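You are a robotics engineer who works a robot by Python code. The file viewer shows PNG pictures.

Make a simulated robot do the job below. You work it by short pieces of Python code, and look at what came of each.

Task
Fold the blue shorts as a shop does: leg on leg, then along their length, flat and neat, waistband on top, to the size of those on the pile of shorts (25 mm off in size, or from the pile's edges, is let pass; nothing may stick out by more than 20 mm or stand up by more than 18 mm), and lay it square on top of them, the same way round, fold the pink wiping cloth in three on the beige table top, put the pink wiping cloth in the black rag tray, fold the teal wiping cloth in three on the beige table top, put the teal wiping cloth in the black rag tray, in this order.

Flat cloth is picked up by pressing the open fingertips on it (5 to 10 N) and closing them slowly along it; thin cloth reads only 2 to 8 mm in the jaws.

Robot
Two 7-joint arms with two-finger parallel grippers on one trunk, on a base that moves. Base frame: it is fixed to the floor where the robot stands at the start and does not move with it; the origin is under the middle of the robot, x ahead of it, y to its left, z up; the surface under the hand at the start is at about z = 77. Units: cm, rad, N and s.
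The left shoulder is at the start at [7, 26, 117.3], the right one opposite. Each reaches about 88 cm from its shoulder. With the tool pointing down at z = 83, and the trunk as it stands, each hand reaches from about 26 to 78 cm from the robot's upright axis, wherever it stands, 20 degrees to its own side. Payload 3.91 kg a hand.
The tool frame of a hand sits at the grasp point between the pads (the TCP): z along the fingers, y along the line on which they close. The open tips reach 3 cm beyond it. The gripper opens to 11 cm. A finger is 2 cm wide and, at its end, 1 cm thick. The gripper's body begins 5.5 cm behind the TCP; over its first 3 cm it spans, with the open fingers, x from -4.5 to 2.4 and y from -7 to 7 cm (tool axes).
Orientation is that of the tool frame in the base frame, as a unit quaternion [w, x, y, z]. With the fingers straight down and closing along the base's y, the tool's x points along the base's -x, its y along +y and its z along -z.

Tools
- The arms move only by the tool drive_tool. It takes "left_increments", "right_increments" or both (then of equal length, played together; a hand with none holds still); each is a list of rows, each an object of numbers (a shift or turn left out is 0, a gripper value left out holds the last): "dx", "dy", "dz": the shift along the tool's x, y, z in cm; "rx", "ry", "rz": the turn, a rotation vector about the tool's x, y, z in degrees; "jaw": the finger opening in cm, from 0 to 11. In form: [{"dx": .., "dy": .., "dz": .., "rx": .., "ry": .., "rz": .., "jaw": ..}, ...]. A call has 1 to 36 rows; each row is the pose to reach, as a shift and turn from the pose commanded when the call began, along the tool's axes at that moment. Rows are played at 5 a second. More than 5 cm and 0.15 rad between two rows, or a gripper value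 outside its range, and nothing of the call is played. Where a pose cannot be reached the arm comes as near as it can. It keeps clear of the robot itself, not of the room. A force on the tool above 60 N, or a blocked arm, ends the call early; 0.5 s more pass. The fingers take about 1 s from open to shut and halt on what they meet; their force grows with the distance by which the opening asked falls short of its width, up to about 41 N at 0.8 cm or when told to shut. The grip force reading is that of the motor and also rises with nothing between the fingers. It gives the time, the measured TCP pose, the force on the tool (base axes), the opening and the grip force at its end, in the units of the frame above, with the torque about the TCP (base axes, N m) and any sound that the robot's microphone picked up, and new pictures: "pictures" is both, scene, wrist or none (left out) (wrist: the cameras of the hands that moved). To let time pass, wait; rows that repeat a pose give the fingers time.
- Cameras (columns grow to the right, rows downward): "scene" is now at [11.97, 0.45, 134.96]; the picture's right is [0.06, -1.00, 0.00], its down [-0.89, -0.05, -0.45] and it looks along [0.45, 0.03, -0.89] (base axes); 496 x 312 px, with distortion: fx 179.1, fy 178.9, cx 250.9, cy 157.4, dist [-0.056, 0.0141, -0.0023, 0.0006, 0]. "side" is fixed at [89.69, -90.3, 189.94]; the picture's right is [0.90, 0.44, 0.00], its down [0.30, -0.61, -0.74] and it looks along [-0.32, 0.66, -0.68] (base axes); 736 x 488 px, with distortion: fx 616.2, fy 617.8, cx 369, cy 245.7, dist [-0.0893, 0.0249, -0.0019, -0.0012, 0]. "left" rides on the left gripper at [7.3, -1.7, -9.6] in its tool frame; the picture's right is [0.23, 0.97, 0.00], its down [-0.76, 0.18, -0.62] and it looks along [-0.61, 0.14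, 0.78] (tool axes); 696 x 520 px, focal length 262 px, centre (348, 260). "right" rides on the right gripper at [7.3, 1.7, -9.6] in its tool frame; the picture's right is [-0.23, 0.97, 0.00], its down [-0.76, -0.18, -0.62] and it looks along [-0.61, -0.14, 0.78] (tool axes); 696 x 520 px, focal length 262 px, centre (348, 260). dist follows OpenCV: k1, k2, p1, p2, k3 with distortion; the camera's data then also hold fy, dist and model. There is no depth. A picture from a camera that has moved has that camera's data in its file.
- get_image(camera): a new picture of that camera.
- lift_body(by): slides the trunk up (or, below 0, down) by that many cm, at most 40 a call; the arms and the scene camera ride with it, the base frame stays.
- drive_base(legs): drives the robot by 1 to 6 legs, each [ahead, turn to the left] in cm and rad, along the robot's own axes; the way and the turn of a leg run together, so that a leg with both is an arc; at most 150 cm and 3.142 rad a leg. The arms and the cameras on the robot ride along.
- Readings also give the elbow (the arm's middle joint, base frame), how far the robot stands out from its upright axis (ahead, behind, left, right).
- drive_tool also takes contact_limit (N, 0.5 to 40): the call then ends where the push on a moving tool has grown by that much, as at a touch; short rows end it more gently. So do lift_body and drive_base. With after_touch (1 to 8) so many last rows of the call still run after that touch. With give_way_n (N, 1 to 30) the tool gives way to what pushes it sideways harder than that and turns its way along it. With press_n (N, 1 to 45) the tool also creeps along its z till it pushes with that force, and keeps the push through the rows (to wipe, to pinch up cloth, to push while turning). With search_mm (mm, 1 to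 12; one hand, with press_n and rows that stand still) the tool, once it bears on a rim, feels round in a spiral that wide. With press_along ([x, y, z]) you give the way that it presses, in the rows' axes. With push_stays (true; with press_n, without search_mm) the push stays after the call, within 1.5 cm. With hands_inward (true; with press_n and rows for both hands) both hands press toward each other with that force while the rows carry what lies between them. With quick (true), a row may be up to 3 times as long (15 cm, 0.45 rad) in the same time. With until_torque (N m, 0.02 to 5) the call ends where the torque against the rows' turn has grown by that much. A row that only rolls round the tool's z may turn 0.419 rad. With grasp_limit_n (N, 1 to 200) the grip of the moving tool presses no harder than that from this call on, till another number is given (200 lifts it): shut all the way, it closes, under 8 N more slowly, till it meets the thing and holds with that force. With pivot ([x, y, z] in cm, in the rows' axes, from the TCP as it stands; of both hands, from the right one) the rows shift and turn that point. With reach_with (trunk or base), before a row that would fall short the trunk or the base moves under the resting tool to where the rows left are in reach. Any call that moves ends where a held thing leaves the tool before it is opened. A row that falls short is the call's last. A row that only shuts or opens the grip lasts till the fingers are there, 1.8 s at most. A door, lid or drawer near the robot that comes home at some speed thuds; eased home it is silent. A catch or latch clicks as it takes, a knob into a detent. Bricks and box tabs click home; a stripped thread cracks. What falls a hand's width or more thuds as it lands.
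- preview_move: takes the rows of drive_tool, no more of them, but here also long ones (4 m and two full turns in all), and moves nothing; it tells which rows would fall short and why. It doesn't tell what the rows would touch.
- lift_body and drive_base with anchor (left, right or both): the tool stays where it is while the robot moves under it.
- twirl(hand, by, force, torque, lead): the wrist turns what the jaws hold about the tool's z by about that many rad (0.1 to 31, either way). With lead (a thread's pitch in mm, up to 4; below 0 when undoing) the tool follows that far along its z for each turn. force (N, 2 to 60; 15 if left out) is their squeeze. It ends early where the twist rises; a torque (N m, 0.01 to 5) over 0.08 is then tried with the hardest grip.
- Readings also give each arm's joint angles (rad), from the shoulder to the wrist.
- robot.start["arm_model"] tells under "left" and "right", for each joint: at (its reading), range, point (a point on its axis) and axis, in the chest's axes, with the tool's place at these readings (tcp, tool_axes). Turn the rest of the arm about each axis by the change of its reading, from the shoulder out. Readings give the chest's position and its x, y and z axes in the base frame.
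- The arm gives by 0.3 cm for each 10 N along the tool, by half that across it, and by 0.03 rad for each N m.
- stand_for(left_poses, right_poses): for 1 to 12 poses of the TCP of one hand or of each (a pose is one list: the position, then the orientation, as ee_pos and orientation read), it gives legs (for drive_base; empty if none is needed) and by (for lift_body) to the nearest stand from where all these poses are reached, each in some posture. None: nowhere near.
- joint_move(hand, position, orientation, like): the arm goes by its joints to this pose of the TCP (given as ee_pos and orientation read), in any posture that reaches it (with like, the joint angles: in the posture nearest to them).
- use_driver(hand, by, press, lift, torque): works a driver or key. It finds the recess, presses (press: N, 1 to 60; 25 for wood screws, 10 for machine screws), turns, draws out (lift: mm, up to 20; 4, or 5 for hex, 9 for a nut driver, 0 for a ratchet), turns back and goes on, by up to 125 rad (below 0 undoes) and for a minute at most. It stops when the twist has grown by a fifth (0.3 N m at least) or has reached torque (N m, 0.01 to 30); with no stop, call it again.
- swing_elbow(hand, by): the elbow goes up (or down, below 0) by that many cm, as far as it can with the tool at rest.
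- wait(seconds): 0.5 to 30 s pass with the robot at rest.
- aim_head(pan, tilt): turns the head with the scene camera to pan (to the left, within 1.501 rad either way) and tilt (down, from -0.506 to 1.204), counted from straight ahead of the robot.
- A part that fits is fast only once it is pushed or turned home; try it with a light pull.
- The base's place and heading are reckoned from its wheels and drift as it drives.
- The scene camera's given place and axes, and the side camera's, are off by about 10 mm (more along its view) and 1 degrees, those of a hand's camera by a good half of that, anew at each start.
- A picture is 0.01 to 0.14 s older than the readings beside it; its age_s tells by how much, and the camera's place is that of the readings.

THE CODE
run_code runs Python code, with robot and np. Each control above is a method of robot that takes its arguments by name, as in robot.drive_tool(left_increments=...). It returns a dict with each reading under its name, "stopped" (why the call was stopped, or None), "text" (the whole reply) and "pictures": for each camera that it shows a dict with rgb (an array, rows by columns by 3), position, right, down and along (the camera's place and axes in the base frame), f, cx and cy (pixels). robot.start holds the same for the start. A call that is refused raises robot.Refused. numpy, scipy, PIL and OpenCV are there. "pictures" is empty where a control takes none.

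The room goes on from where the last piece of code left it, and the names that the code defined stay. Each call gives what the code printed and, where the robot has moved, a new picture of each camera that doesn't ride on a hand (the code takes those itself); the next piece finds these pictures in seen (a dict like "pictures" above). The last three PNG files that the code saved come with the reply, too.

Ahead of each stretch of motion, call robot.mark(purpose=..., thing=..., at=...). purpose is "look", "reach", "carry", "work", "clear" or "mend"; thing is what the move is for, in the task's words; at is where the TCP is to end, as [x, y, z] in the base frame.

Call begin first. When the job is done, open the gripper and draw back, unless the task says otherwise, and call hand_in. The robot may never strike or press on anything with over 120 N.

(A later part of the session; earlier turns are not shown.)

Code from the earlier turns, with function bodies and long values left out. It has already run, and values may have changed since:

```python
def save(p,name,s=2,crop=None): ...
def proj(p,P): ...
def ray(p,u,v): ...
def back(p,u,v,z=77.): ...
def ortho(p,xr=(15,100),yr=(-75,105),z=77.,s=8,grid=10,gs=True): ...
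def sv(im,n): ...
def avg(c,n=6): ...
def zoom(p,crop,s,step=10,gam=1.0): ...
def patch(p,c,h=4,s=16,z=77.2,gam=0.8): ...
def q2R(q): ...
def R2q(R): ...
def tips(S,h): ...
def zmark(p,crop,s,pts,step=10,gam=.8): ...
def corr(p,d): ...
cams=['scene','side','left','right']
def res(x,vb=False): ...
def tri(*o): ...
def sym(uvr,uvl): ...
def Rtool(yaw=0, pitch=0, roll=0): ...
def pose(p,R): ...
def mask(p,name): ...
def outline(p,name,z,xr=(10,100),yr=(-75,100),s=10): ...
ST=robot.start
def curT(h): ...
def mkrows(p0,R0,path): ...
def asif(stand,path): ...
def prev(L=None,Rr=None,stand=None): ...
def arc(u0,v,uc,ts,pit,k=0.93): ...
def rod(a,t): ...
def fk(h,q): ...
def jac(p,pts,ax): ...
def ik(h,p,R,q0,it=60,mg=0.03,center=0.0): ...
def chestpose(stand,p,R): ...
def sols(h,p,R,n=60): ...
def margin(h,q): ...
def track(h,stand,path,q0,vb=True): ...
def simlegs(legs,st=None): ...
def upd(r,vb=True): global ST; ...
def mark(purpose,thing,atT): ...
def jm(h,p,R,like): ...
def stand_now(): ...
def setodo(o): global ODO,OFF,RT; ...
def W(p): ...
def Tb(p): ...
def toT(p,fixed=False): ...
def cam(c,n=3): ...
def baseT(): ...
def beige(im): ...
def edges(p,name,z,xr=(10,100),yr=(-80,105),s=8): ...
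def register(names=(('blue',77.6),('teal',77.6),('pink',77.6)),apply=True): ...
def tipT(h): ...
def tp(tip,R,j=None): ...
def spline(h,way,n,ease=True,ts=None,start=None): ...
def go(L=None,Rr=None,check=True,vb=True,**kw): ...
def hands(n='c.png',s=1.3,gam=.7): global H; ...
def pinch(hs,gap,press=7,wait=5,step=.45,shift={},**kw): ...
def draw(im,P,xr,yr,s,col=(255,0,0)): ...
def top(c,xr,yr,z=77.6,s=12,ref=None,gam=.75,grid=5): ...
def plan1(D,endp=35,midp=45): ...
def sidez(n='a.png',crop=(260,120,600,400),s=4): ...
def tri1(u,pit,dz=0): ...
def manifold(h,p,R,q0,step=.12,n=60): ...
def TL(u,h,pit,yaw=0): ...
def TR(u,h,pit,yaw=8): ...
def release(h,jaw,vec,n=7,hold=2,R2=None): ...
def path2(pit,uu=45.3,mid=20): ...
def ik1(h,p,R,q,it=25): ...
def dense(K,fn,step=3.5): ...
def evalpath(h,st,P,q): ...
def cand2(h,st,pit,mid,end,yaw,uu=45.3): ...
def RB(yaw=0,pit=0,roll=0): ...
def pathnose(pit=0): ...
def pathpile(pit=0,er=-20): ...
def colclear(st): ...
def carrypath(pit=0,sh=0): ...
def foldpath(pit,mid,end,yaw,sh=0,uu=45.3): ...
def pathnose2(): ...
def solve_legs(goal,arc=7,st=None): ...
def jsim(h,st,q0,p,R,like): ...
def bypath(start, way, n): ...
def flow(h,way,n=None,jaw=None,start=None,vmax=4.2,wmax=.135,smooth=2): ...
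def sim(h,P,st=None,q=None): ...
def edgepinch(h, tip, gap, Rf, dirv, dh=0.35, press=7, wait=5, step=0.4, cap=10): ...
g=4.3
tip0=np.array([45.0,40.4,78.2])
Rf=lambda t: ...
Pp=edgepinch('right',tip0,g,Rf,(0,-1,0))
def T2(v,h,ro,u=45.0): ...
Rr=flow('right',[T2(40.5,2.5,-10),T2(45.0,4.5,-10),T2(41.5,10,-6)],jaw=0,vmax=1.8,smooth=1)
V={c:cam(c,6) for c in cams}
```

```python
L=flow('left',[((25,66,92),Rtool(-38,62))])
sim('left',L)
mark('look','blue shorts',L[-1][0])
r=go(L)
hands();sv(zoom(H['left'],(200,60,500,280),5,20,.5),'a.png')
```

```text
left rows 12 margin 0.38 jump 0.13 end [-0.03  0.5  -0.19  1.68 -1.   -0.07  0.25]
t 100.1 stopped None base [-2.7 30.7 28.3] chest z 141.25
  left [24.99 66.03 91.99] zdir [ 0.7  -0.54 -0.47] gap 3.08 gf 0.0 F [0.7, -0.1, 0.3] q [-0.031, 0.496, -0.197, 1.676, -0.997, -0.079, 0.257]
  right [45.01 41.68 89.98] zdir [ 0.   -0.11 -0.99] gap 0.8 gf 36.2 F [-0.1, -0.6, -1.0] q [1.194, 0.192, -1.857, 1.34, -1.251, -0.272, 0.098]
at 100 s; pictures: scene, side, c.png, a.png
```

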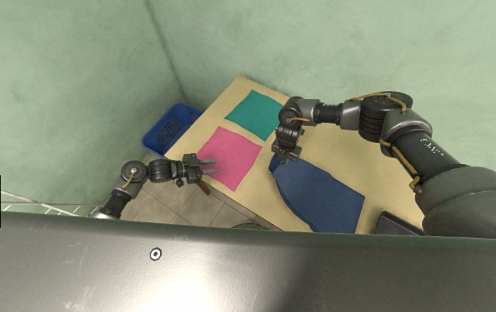

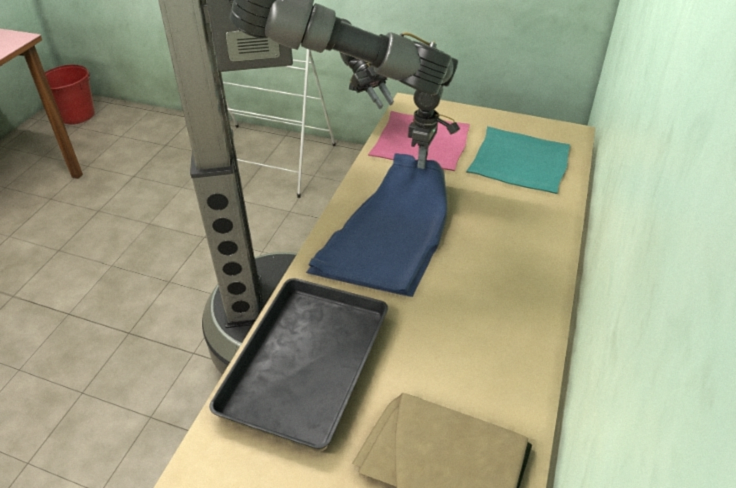

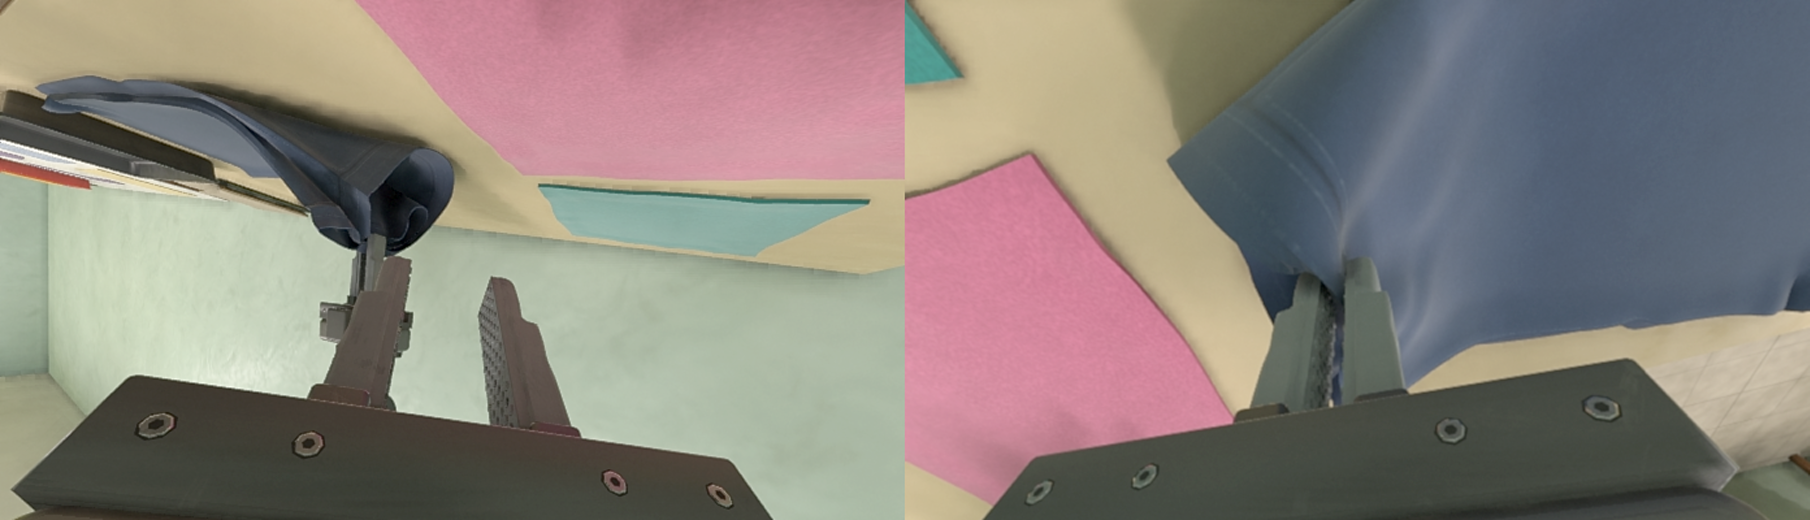

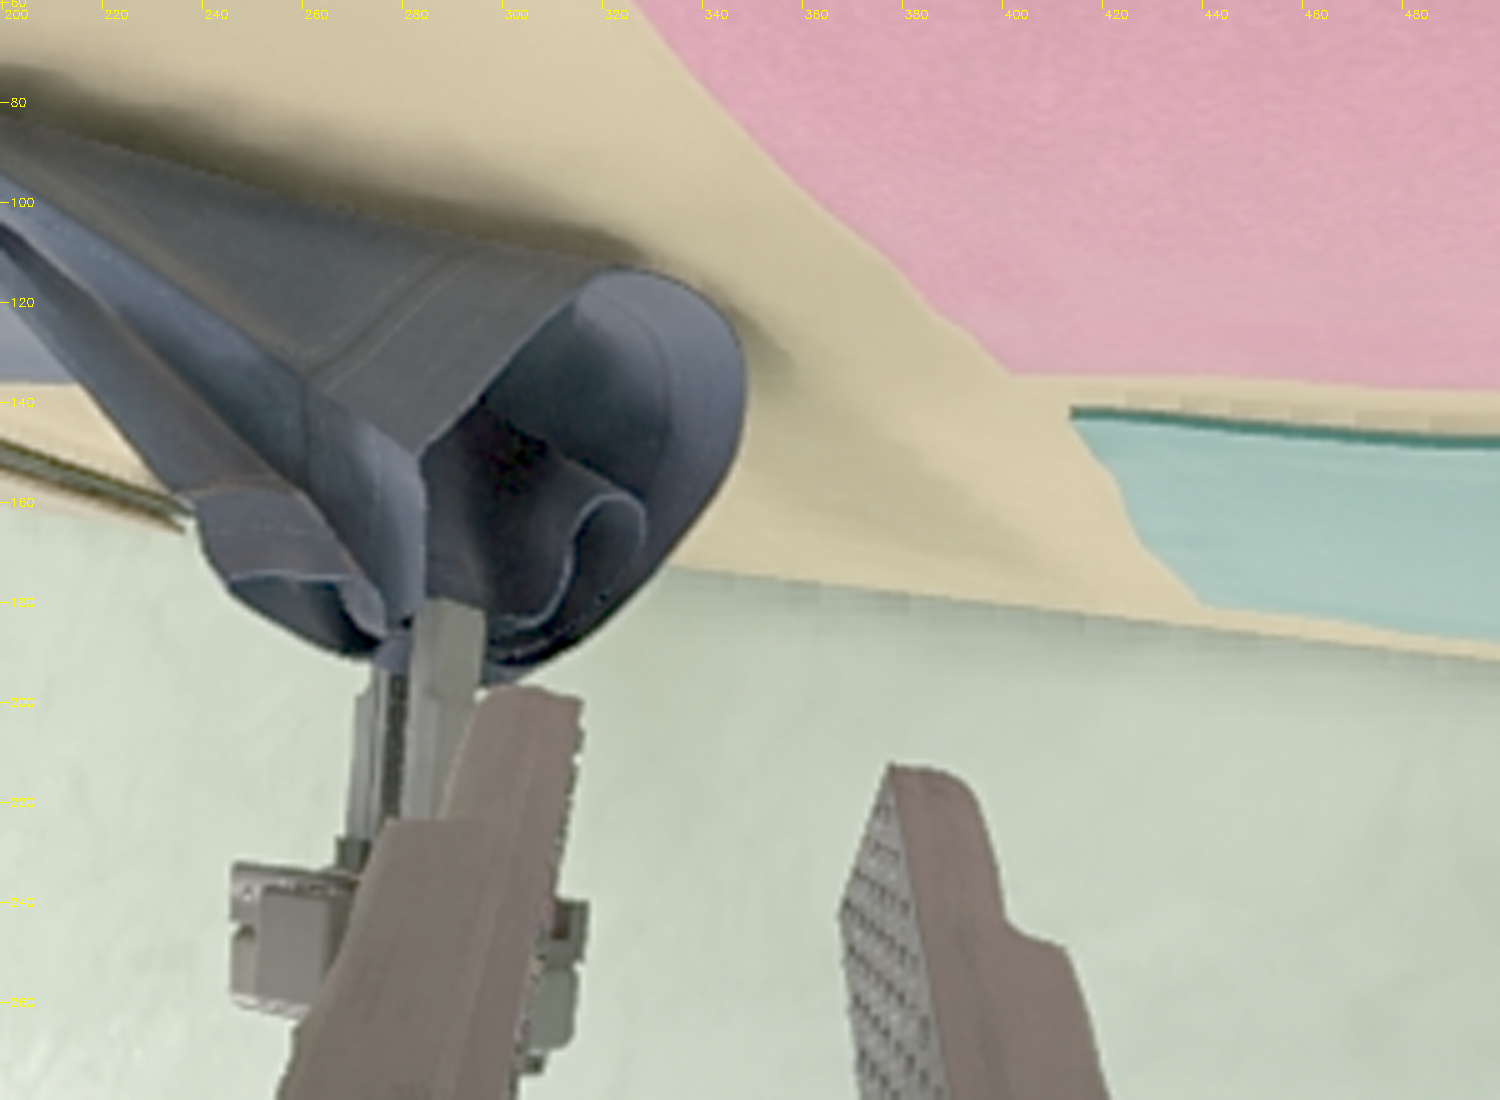

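```python
def T2(v,h,ro): return tp((46.5-0.033*v,v,77.3+h),RB(1.9,0,ro),0)
Rr=flow('right',[T2(33,17,2),T2(23.5,20.8,14),T2(17,15.0,22)],jaw=0,vmax=2.6)
sim('right',Rr)
mark('work','blue shorts',Rr[-1][0])
r=go(None,Rr)
sidez();hands();sv(zoom(H['left'],(120,40,420,280),5,20,.5),'b.png')
```

```text
right rows 16 margin 0.21 jump 0.12 end [ 1.    1.24 -1.77  2.03 -0.6  -0.27 -0.59]
t 103.8 stopped None base [-2.7 30.7 28.3] chest z 141.25
  left [24.99 66.01 92.01] zdir [ 0.7  -0.54 -0.47] gap 3.08 gf 0.0 F [0.4, -0.3, 0.2] q [-0.031, 0.496, -0.197, 1.677, -0.997, -0.08, 0.258]
  right [46.08 15.75 95.01] zdir [-0.02  0.38 -0.93] gap 0.78 gf 36.2 F [-0.4, 0.6, -0.7] q [0.972, 1.243, -1.723, 2.012, -0.609, -0.253, -0.599]
at 104 s; pictures: scene, side, a.png, c.png, b.png
```

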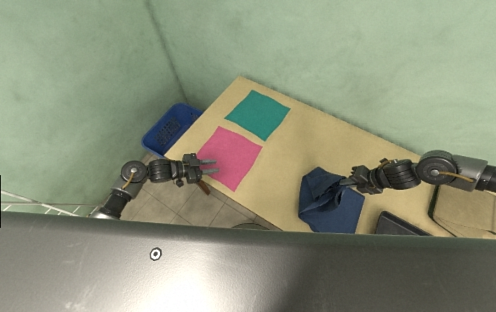

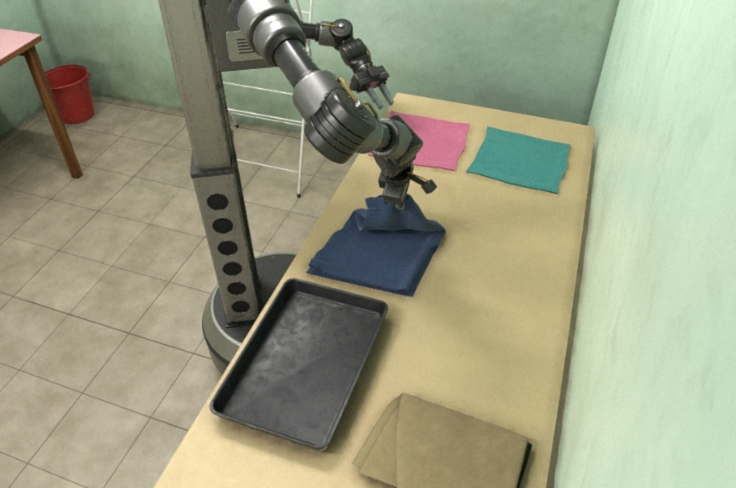

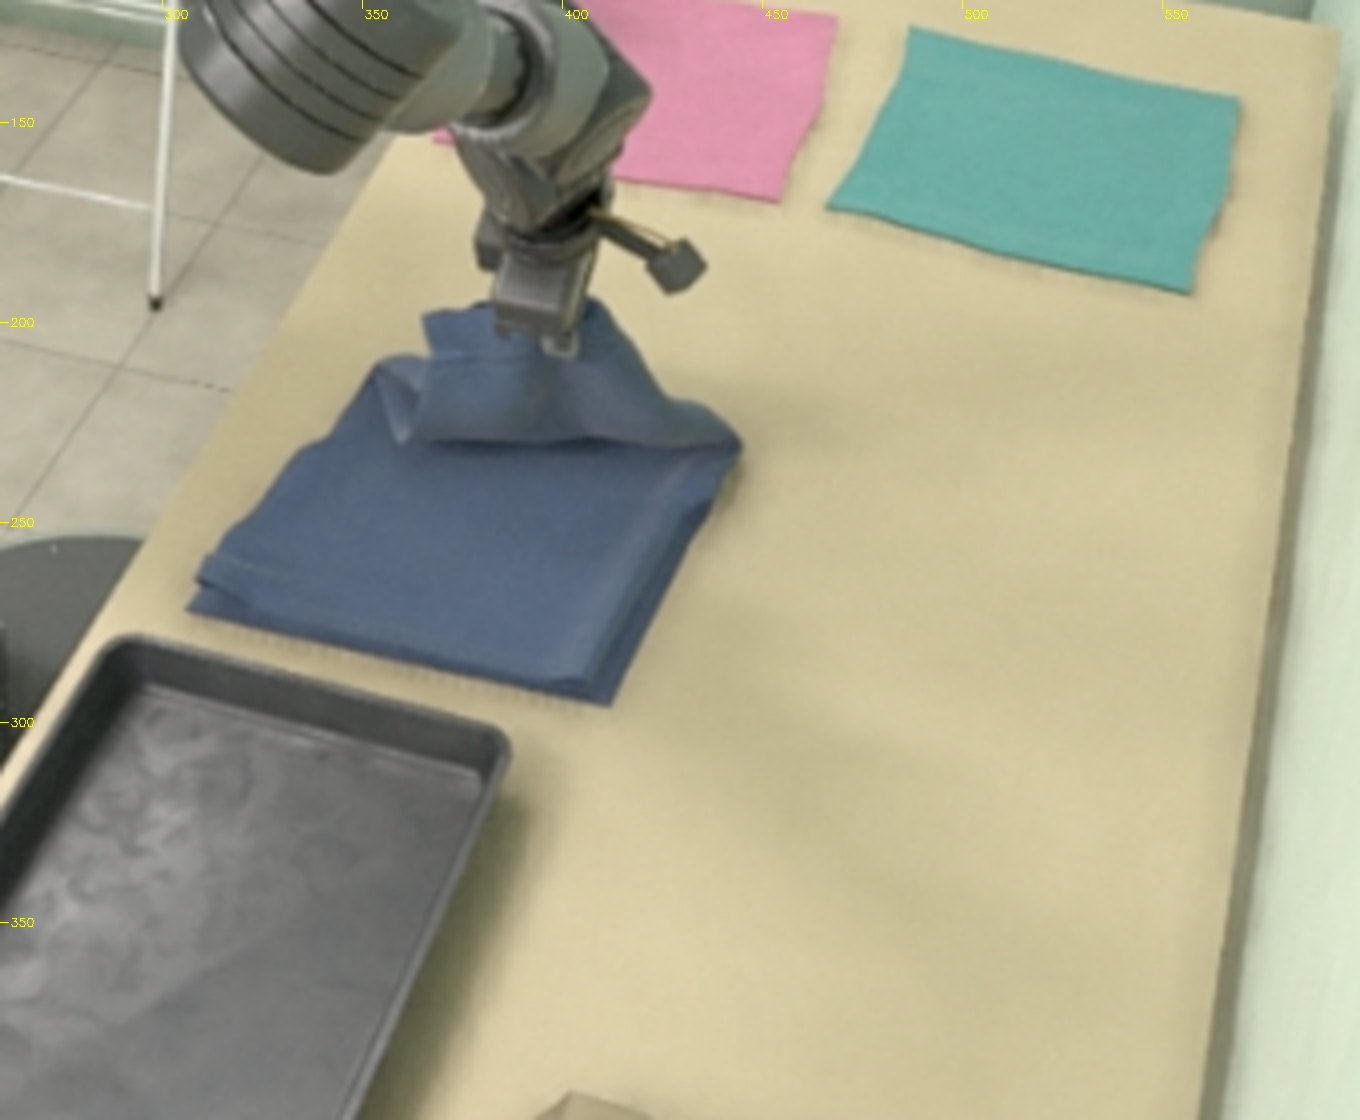

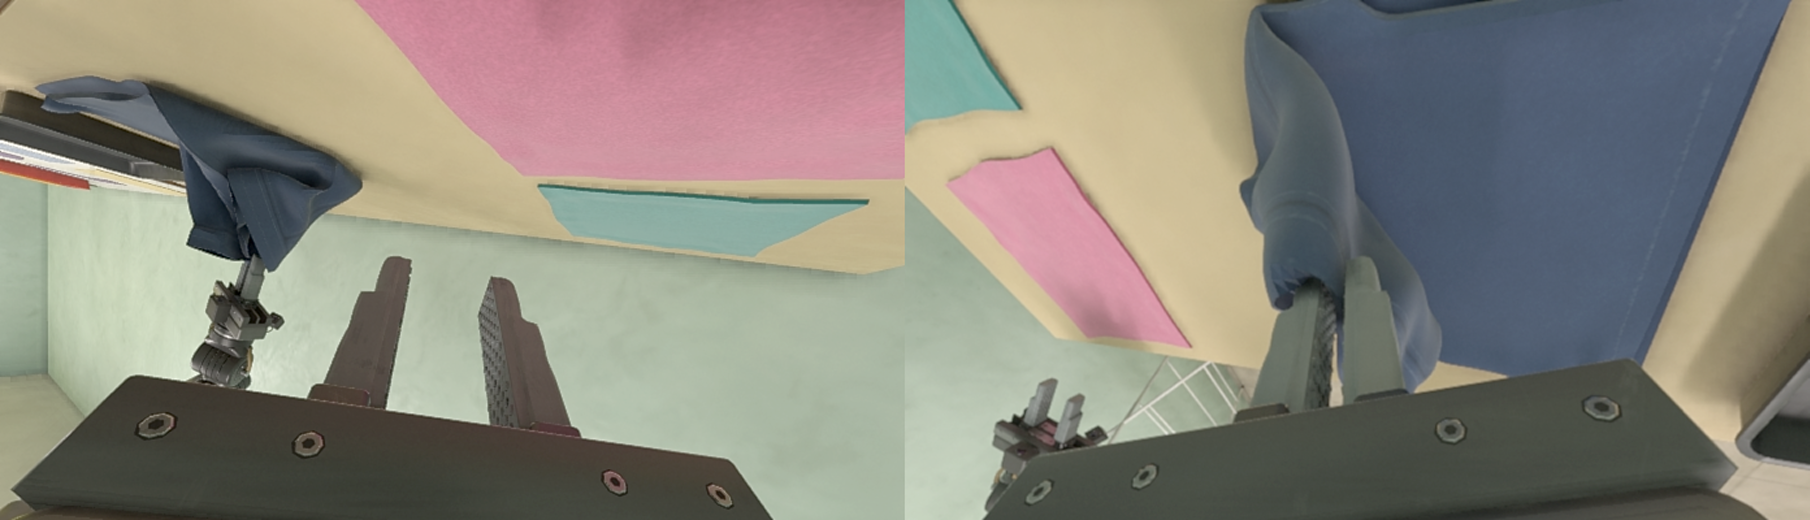

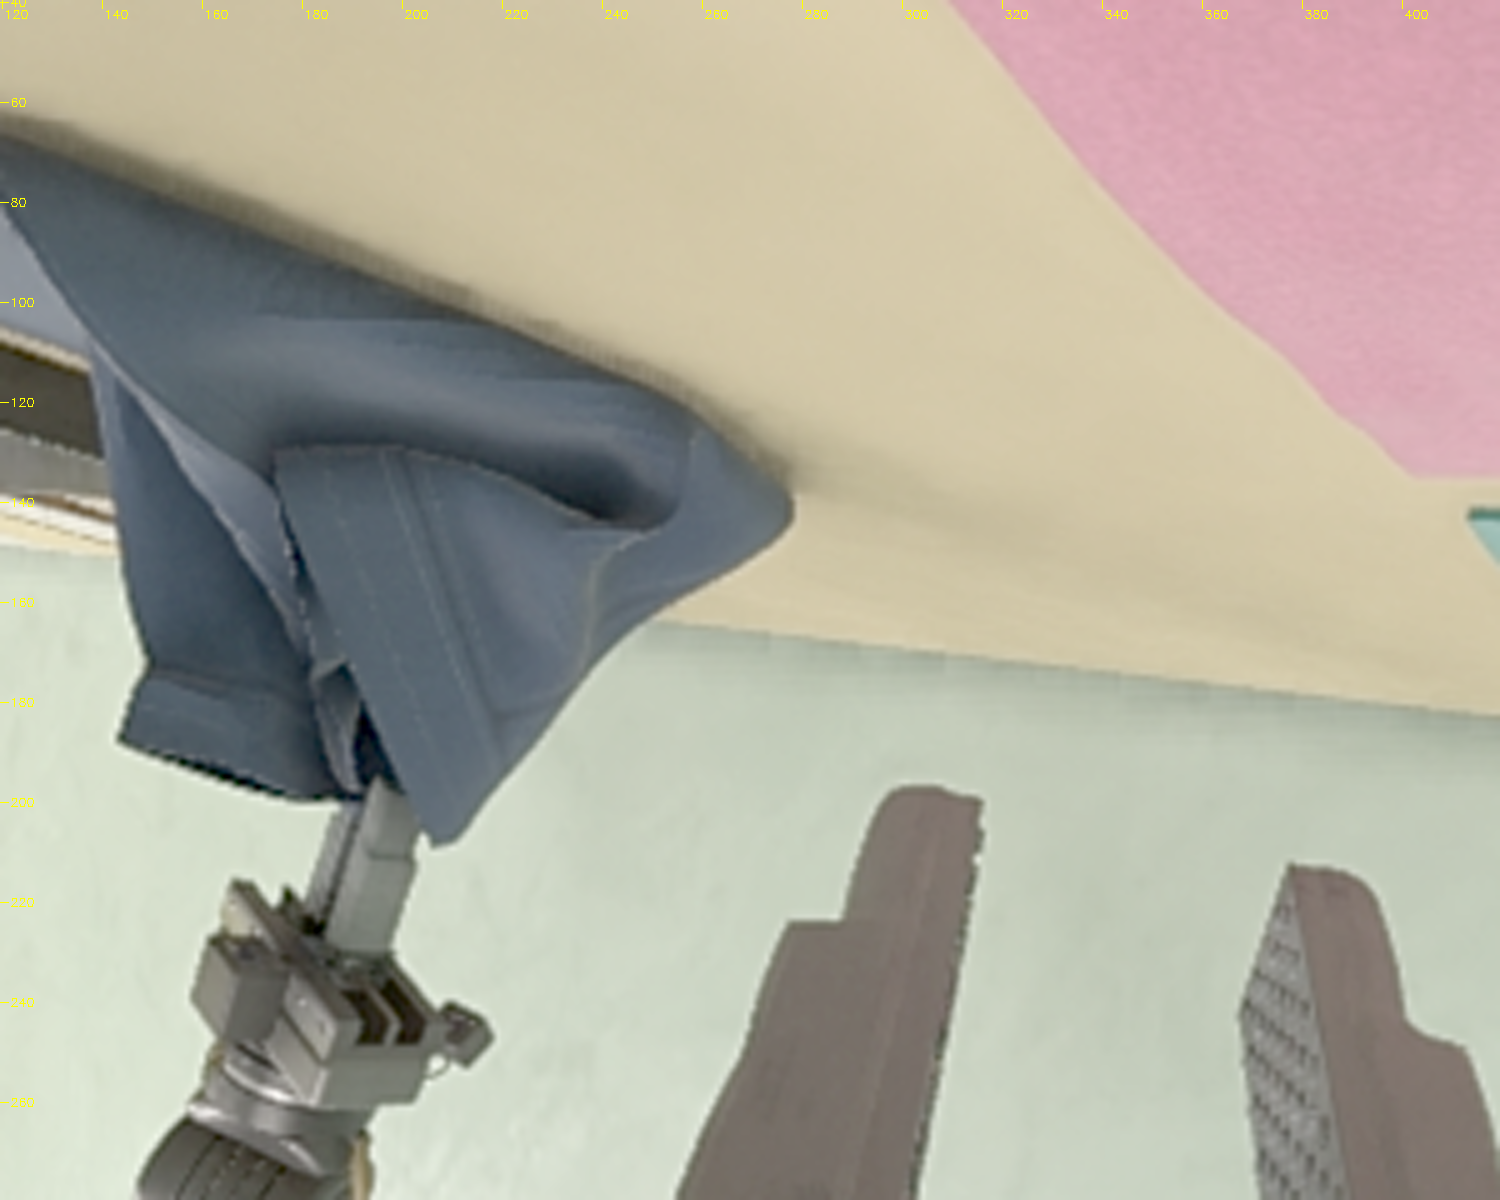

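```python
back_=flow('right',[T2(23.5,20.8,14),T2(33,17,2),T2(42,10,-6),T2(43.8,5,-9)],jaw=0,vmax=2.8)
q=sim('right',back_)
sn=stand_now()
for st_ in[sn,(sn[0],sn[1],sn[2],18),(sn[0],sn[1],sn[2]+10,24),(sn[0],sn[1],sn[2]+10,18)]:
    for ro in(-12,-16,-20):
        q2,e,_=ik('right',*chestpose(st_,*T2(45.5,.4,ro)[:2]),q);print(np.round(st_),ro,q2,round(e,1),margin('right',q2)[0])
mark('mend','blue shorts',back_[-1][0])
r=go(None,back_)
sidez();hands();sv(zoom(H['left'],(120,40,420,280),5,20,.5),'b.png')
```

```text
right rows 17 margin 0.18 jump 0.13 end [ 1.11  0.04 -1.88  1.01 -1.21 -0.24 -0.08]
[-3. 31. 28. 24.] -12 [ 1.   -0.19 -2.    0.5  -1.14 -0.09 -0.3 ] 0.0 0.21
[-3. 31. 28. 24.] -16 [ 0.98 -0.36 -2.54  0.29 -1.07  0.39 -0.12] 0.0 0.03
[-3. 31. 28. 24.] -20 [ 0.99 -0.37 -2.54  0.31 -1.11  0.37 -0.11] 1.4 0.03
[-3. 31. 28. 18.] -12 [ 1.13 -0.05 -1.89  0.89 -1.28 -0.19 -0.1 ] 0.0 0.19
[-3. 31. 28. 18.] -16 [ 1.12 -0.14 -1.94  0.72 -1.32 -0.14 -0.15] 0.0 0.14
[-3. 31. 28. 18.] -20 [ 1.09 -0.27 -2.02  0.47 -1.36 -0.05 -0.25] 0.0 0.1
[-3. 31. 38. 24.] -12 [ 1.02  0.13 -1.9   0.93 -1.15 -0.23 -0.06] 0.0 0.31
[-3. 31. 38. 24.] -16 [ 1.02  0.05 -1.93  0.78 -1.21 -0.18 -0.1 ] 0.0 0.26
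[-3. 31. 38. 24.] -20 [ 1.   -0.06 -1.98  0.58 -1.25 -0.1  -0.16] 0.0 0.21
[-3. 31. 38. 18.] -12 [ 1.11  0.21 -1.83  1.18 -1.29 -0.27  0.09] 0.0 0.17
[-3. 31. 38. 18.] -16 [ 1.12  0.14 -1.85  1.08 -1.34 -0.23  0.07] 0.0 0.12
[-3. 31. 38. 18.] -20 [ 1.11  0.07 -1.88  0.95 -1.39 -0.18  0.03] 0.0 0.07
t 107.9 stopped None base [-2.7 30.7 28.3] chest z 141.23
  left [24.97 66.04 92.01] zdir [ 0.7  -0.54 -0.47] gap 3.08 gf 0.0 F [0.4, -0.5, 0.5] q [-0.031, 0.496, -0.197, 1.677, -0.997, -0.082, 0.258]
  right [45.07 44.33 85.16] zdir [ 0.01 -0.16 -0.99] gap 0.78 gf 35.5 F [0.0, -1.1, -0.7] q [1.138, 0.021, -1.97, 1.016, -1.166, -0.18, -0.044]
at 108 s; pictures: scene, side, a.png, c.png, b.png
```

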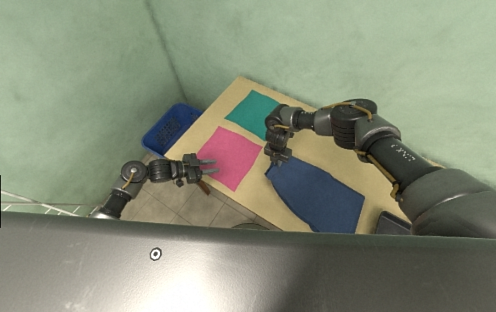

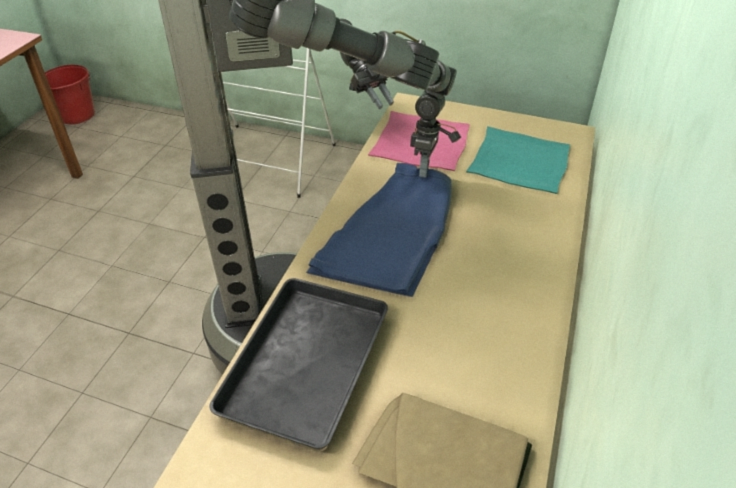

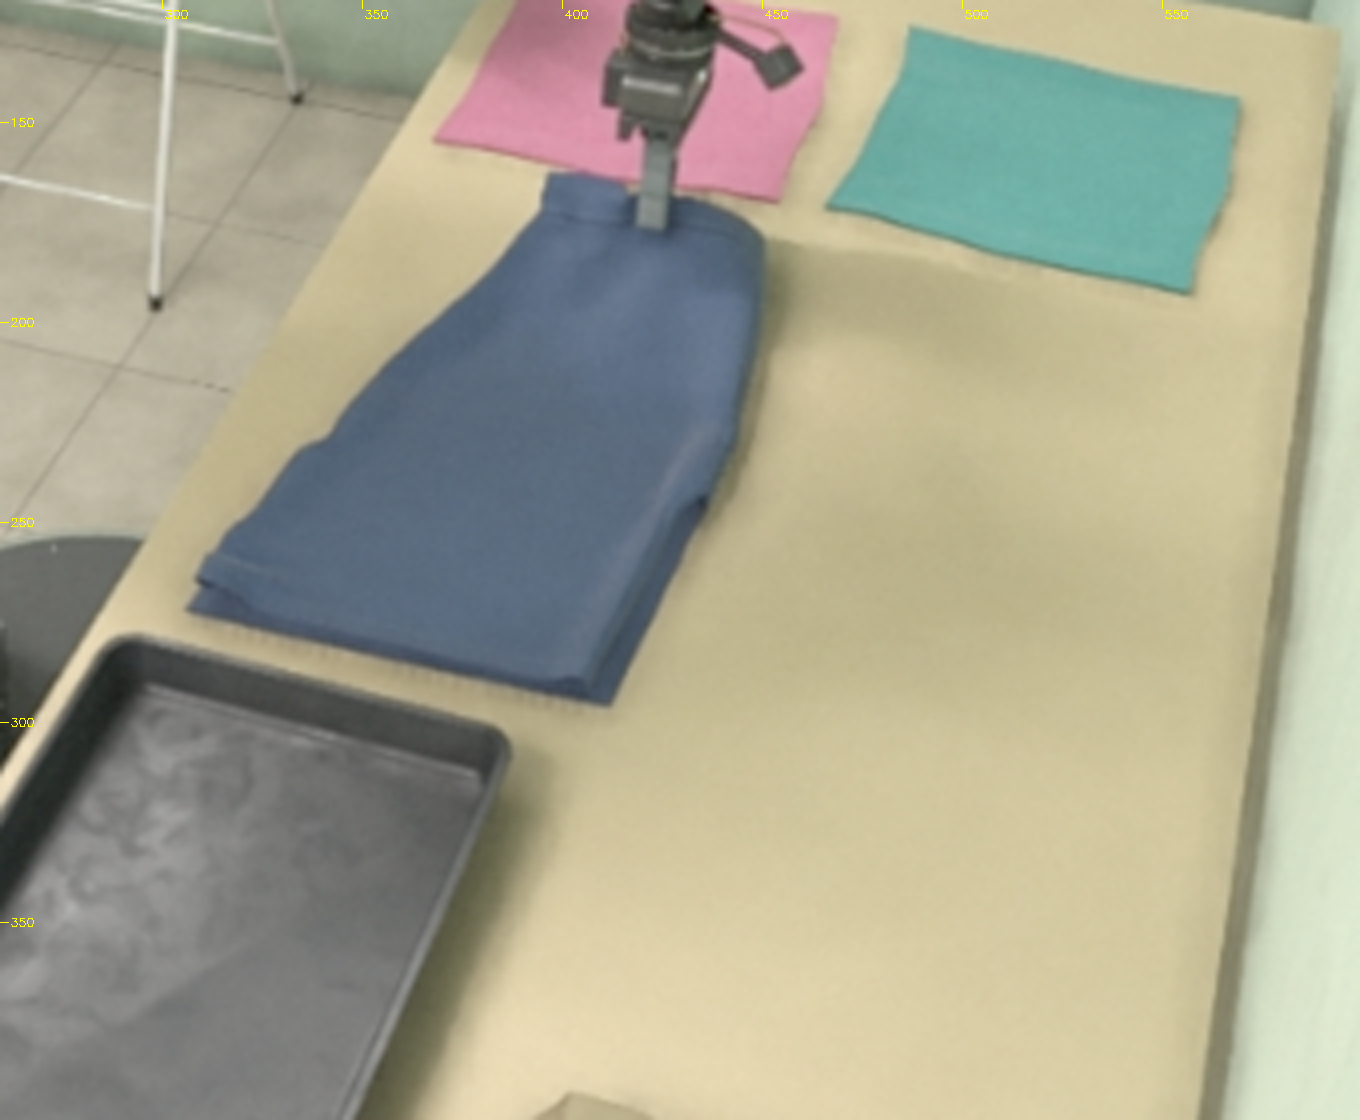

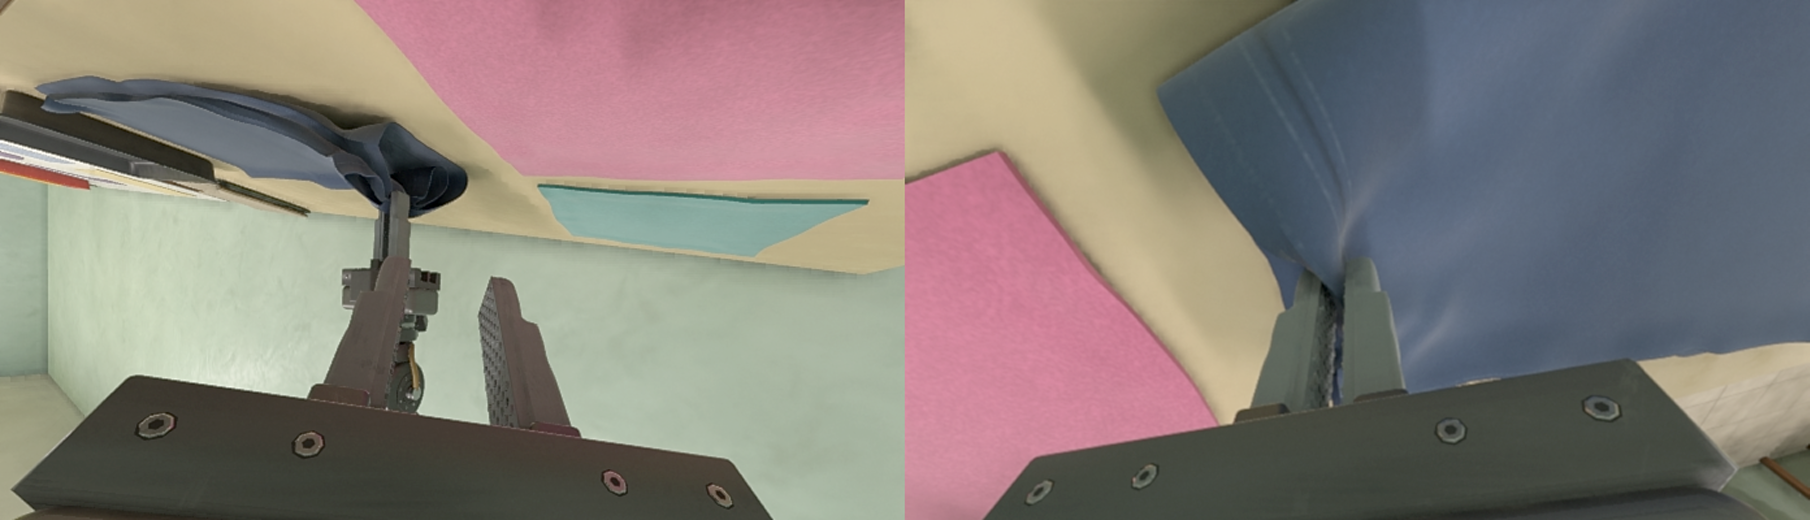

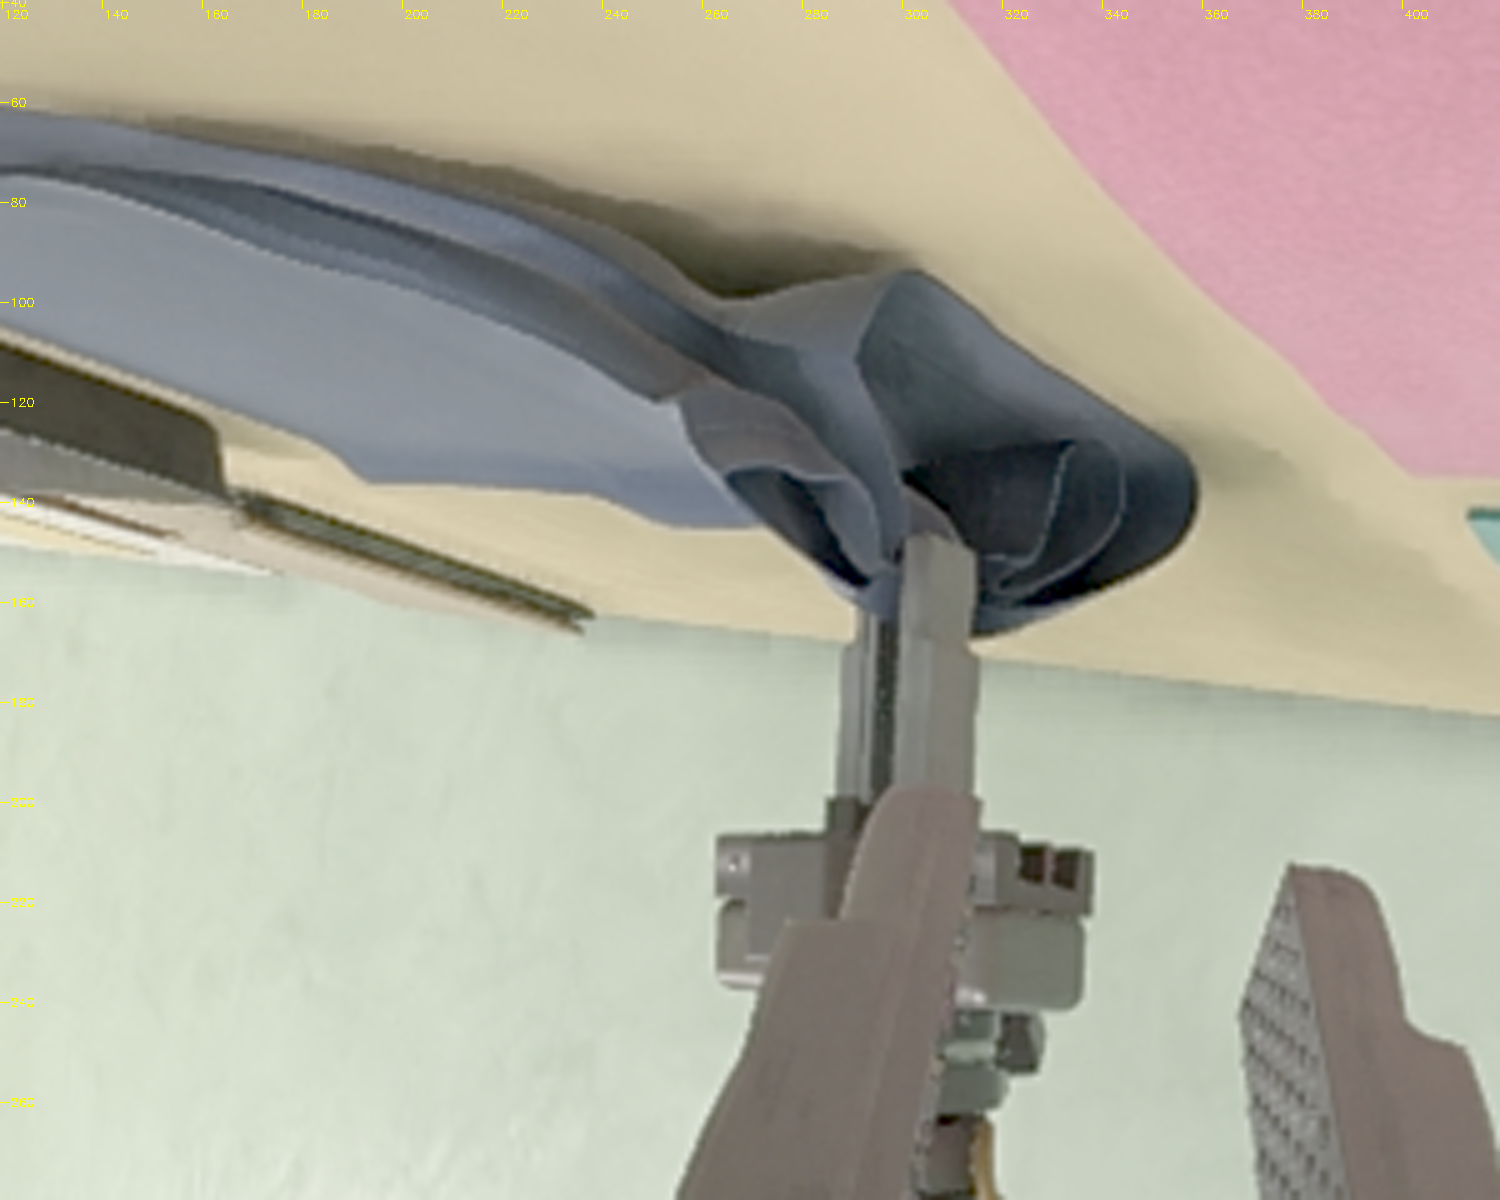

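```python
def ppose(u,vin,zout,g,ro,yaw=1.9,cmd=None):
    R=RB(yaw,0,ro);a=R@np.array([0,g/2+.15,3]);c=R@np.array([0,-(g/2+.55),3])
    return (np.array([u-a[0],vin-a[1],zout-c[2]]),R,g if cmd is None else cmd)
Rr=flow('right',[ppose(45.05,42.6,77.65,.8,-13)],jaw=0,vmax=1.5,smooth=0)
Rr+=[ppose(45.05,42.6,77.6,g,ro) for g,ro in[(1.4,-13),(2.0,-12.5),(2.6,-12),(3.2,-11),(3.8,-10),(3.8,-10)]]
sim('right',Rr)
mark('mend','blue shorts',Rr[-1][0])
r=go(None,Rr)
hands();sv(zoom(H['left'],(220,60,400,200),8,20,.5),'b.png');sv(zoom(H['right'],(200,100,440,320),5,20,.5),'a.png')
```

```text
right rows 12 margin 0.29 jump 0.08 end [ 1.05 -0.09 -2.04  0.74 -1.1  -0.1  -0.16]
t 110.8 stopped None base [-2.7 30.7 28.3] chest z 141.23
  left [24.98 66.04 92.  ] zdir [ 0.7  -0.54 -0.47] gap 3.08 gf 0.0 F [0.5, -0.3, 0.5] q [-0.031, 0.496, -0.197, 1.677, -0.997, -0.082, 0.258]
  right [44.98 45.19 80.97] zdir [ 0.   -0.18 -0.98] gap 3.76 gf 0.0 F [0.1, -0.3, -0.1] q [1.049, -0.103, -2.039, 0.703, -1.103, -0.086, -0.187]
at 111 s; pictures: scene, side, c.png, b.png, a.png
```

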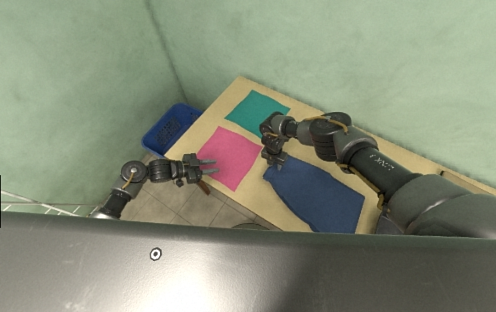

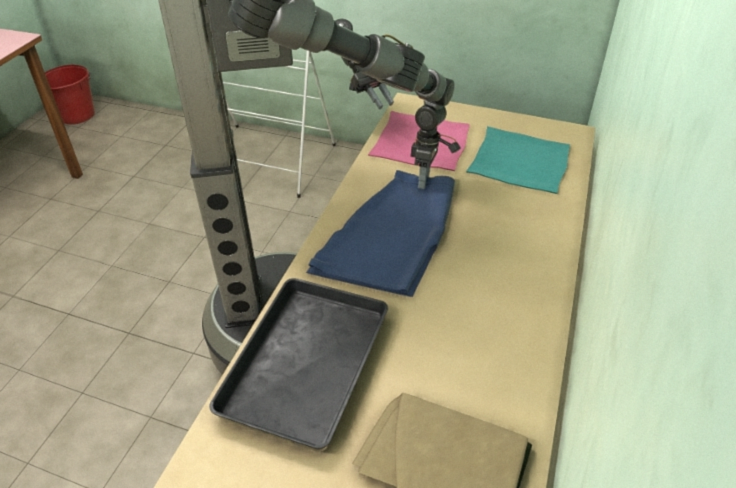

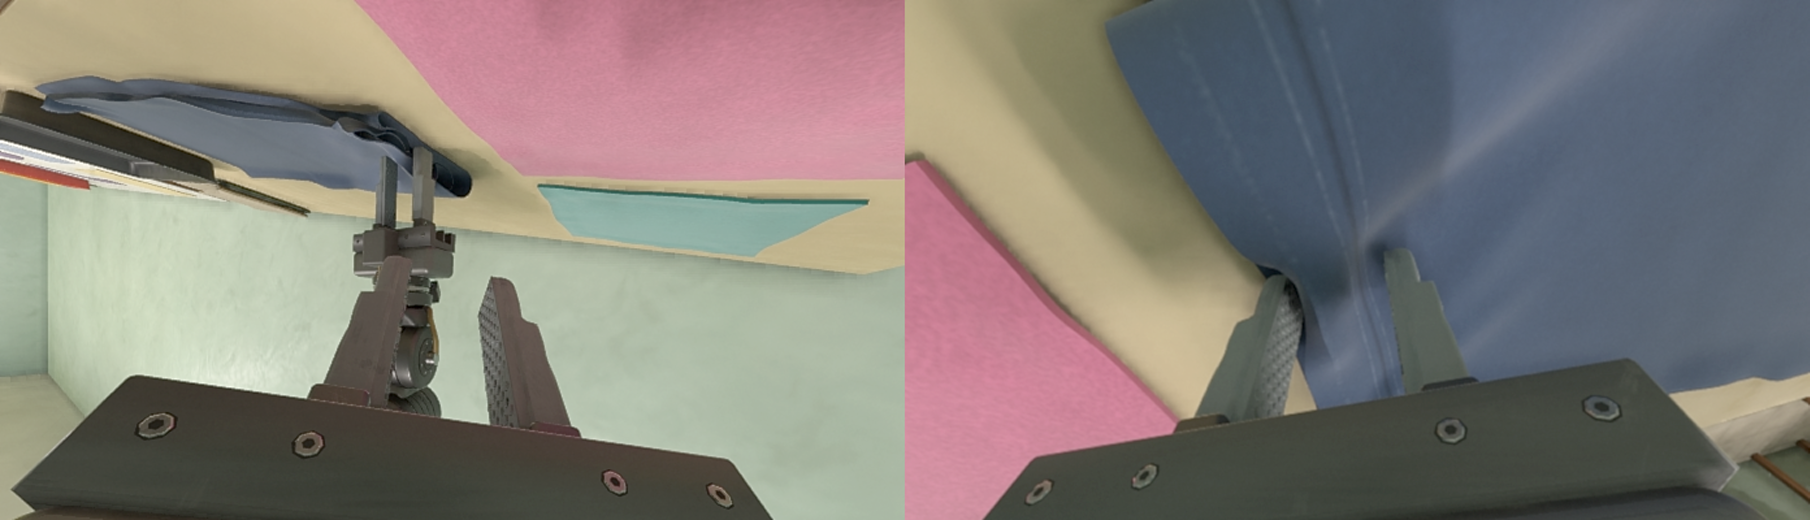

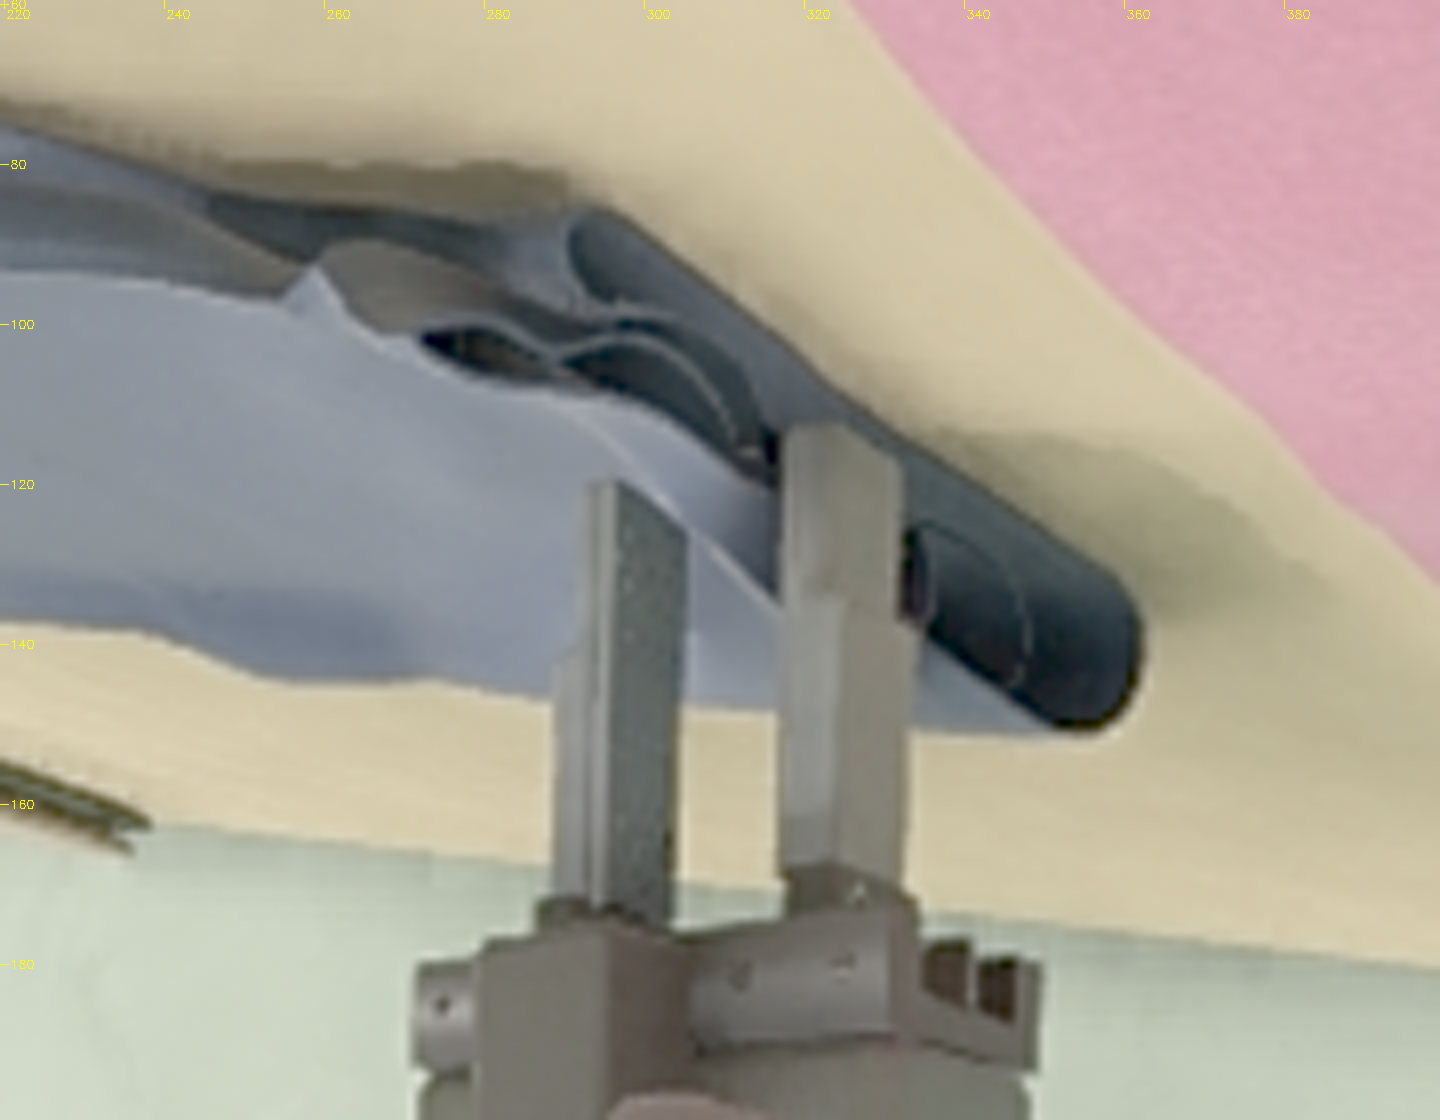

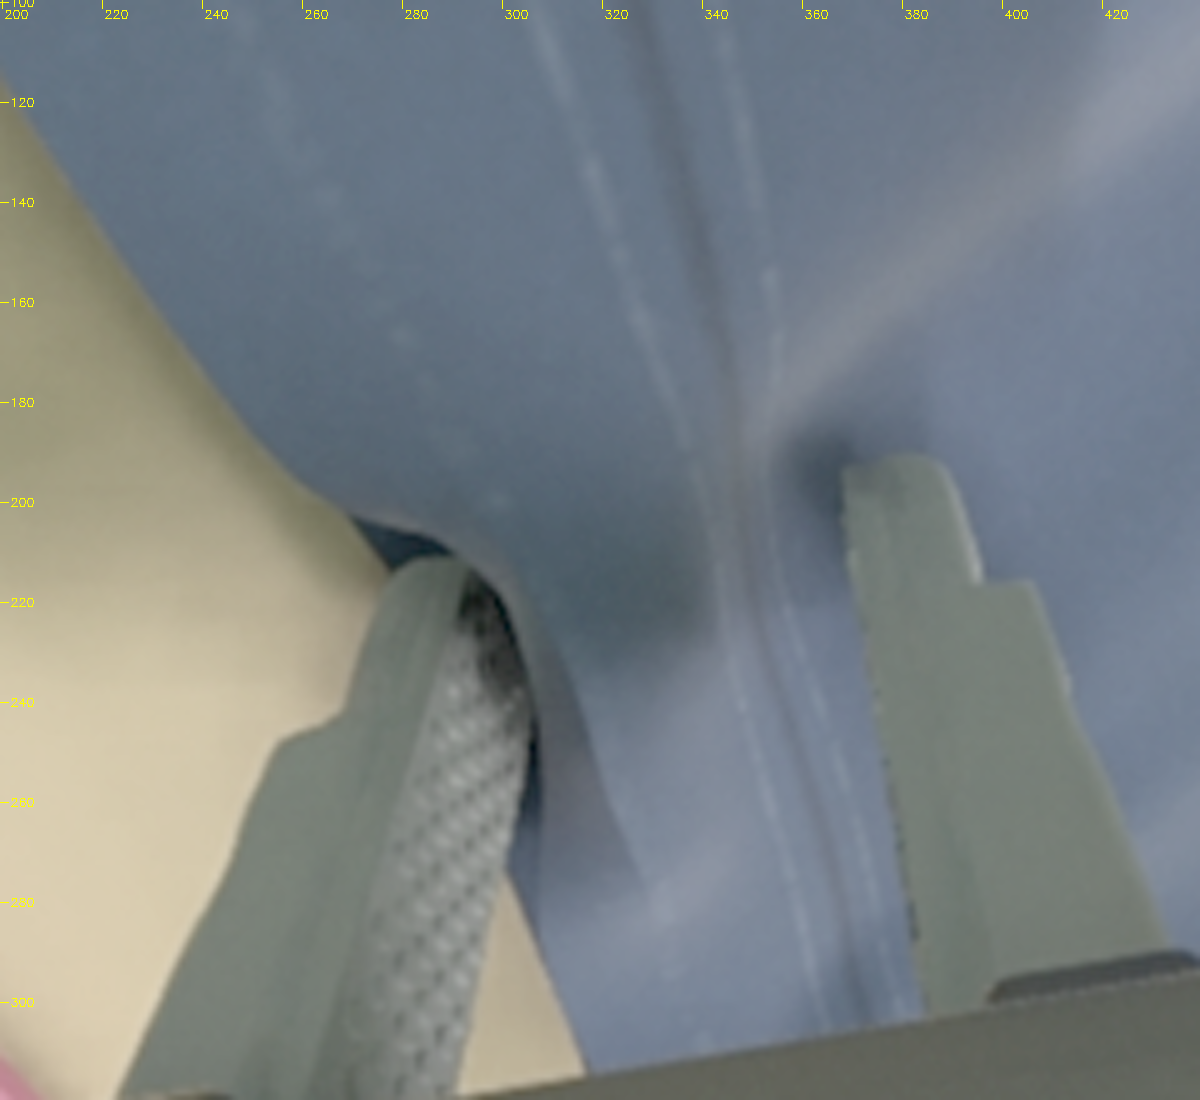

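```python
V={c:cam(c,4) for c in cams}
for nm,uv,z in[('lower near nose',(290.5,89),78),('bottom edge a',(300,88),77.3),('bottom edge b',(335,117),77.3),('bottom edge c',(355,129),77.4),('far nose',(362,140),78.6),('upper corner',(272,102),79.5)]:
    print(nm,back(V['left'],*uv,z))
sv(np.hstack([top(V['side'],(18,62),(-5,55),z=78,s=14),top(V['scene'],(18,62),(-5,55),z=78,s=14)]),'b.png')
sv(zoom(V['side'],(380,160,470,215),12,10,.55),'a.png')
```

```text
lower near nose [37.04 48.08 78.  ]
bottom edge a [38.29 48.2  77.3 ]
bottom edge b [46.02 47.77 77.3 ]
bottom edge c [50.06 48.73 77.4 ]
far nose [51.15 49.65 78.6 ]
upper corner [36.5  46.06 79.5 ]
at 111 s; pictures: b.png, a.png
```

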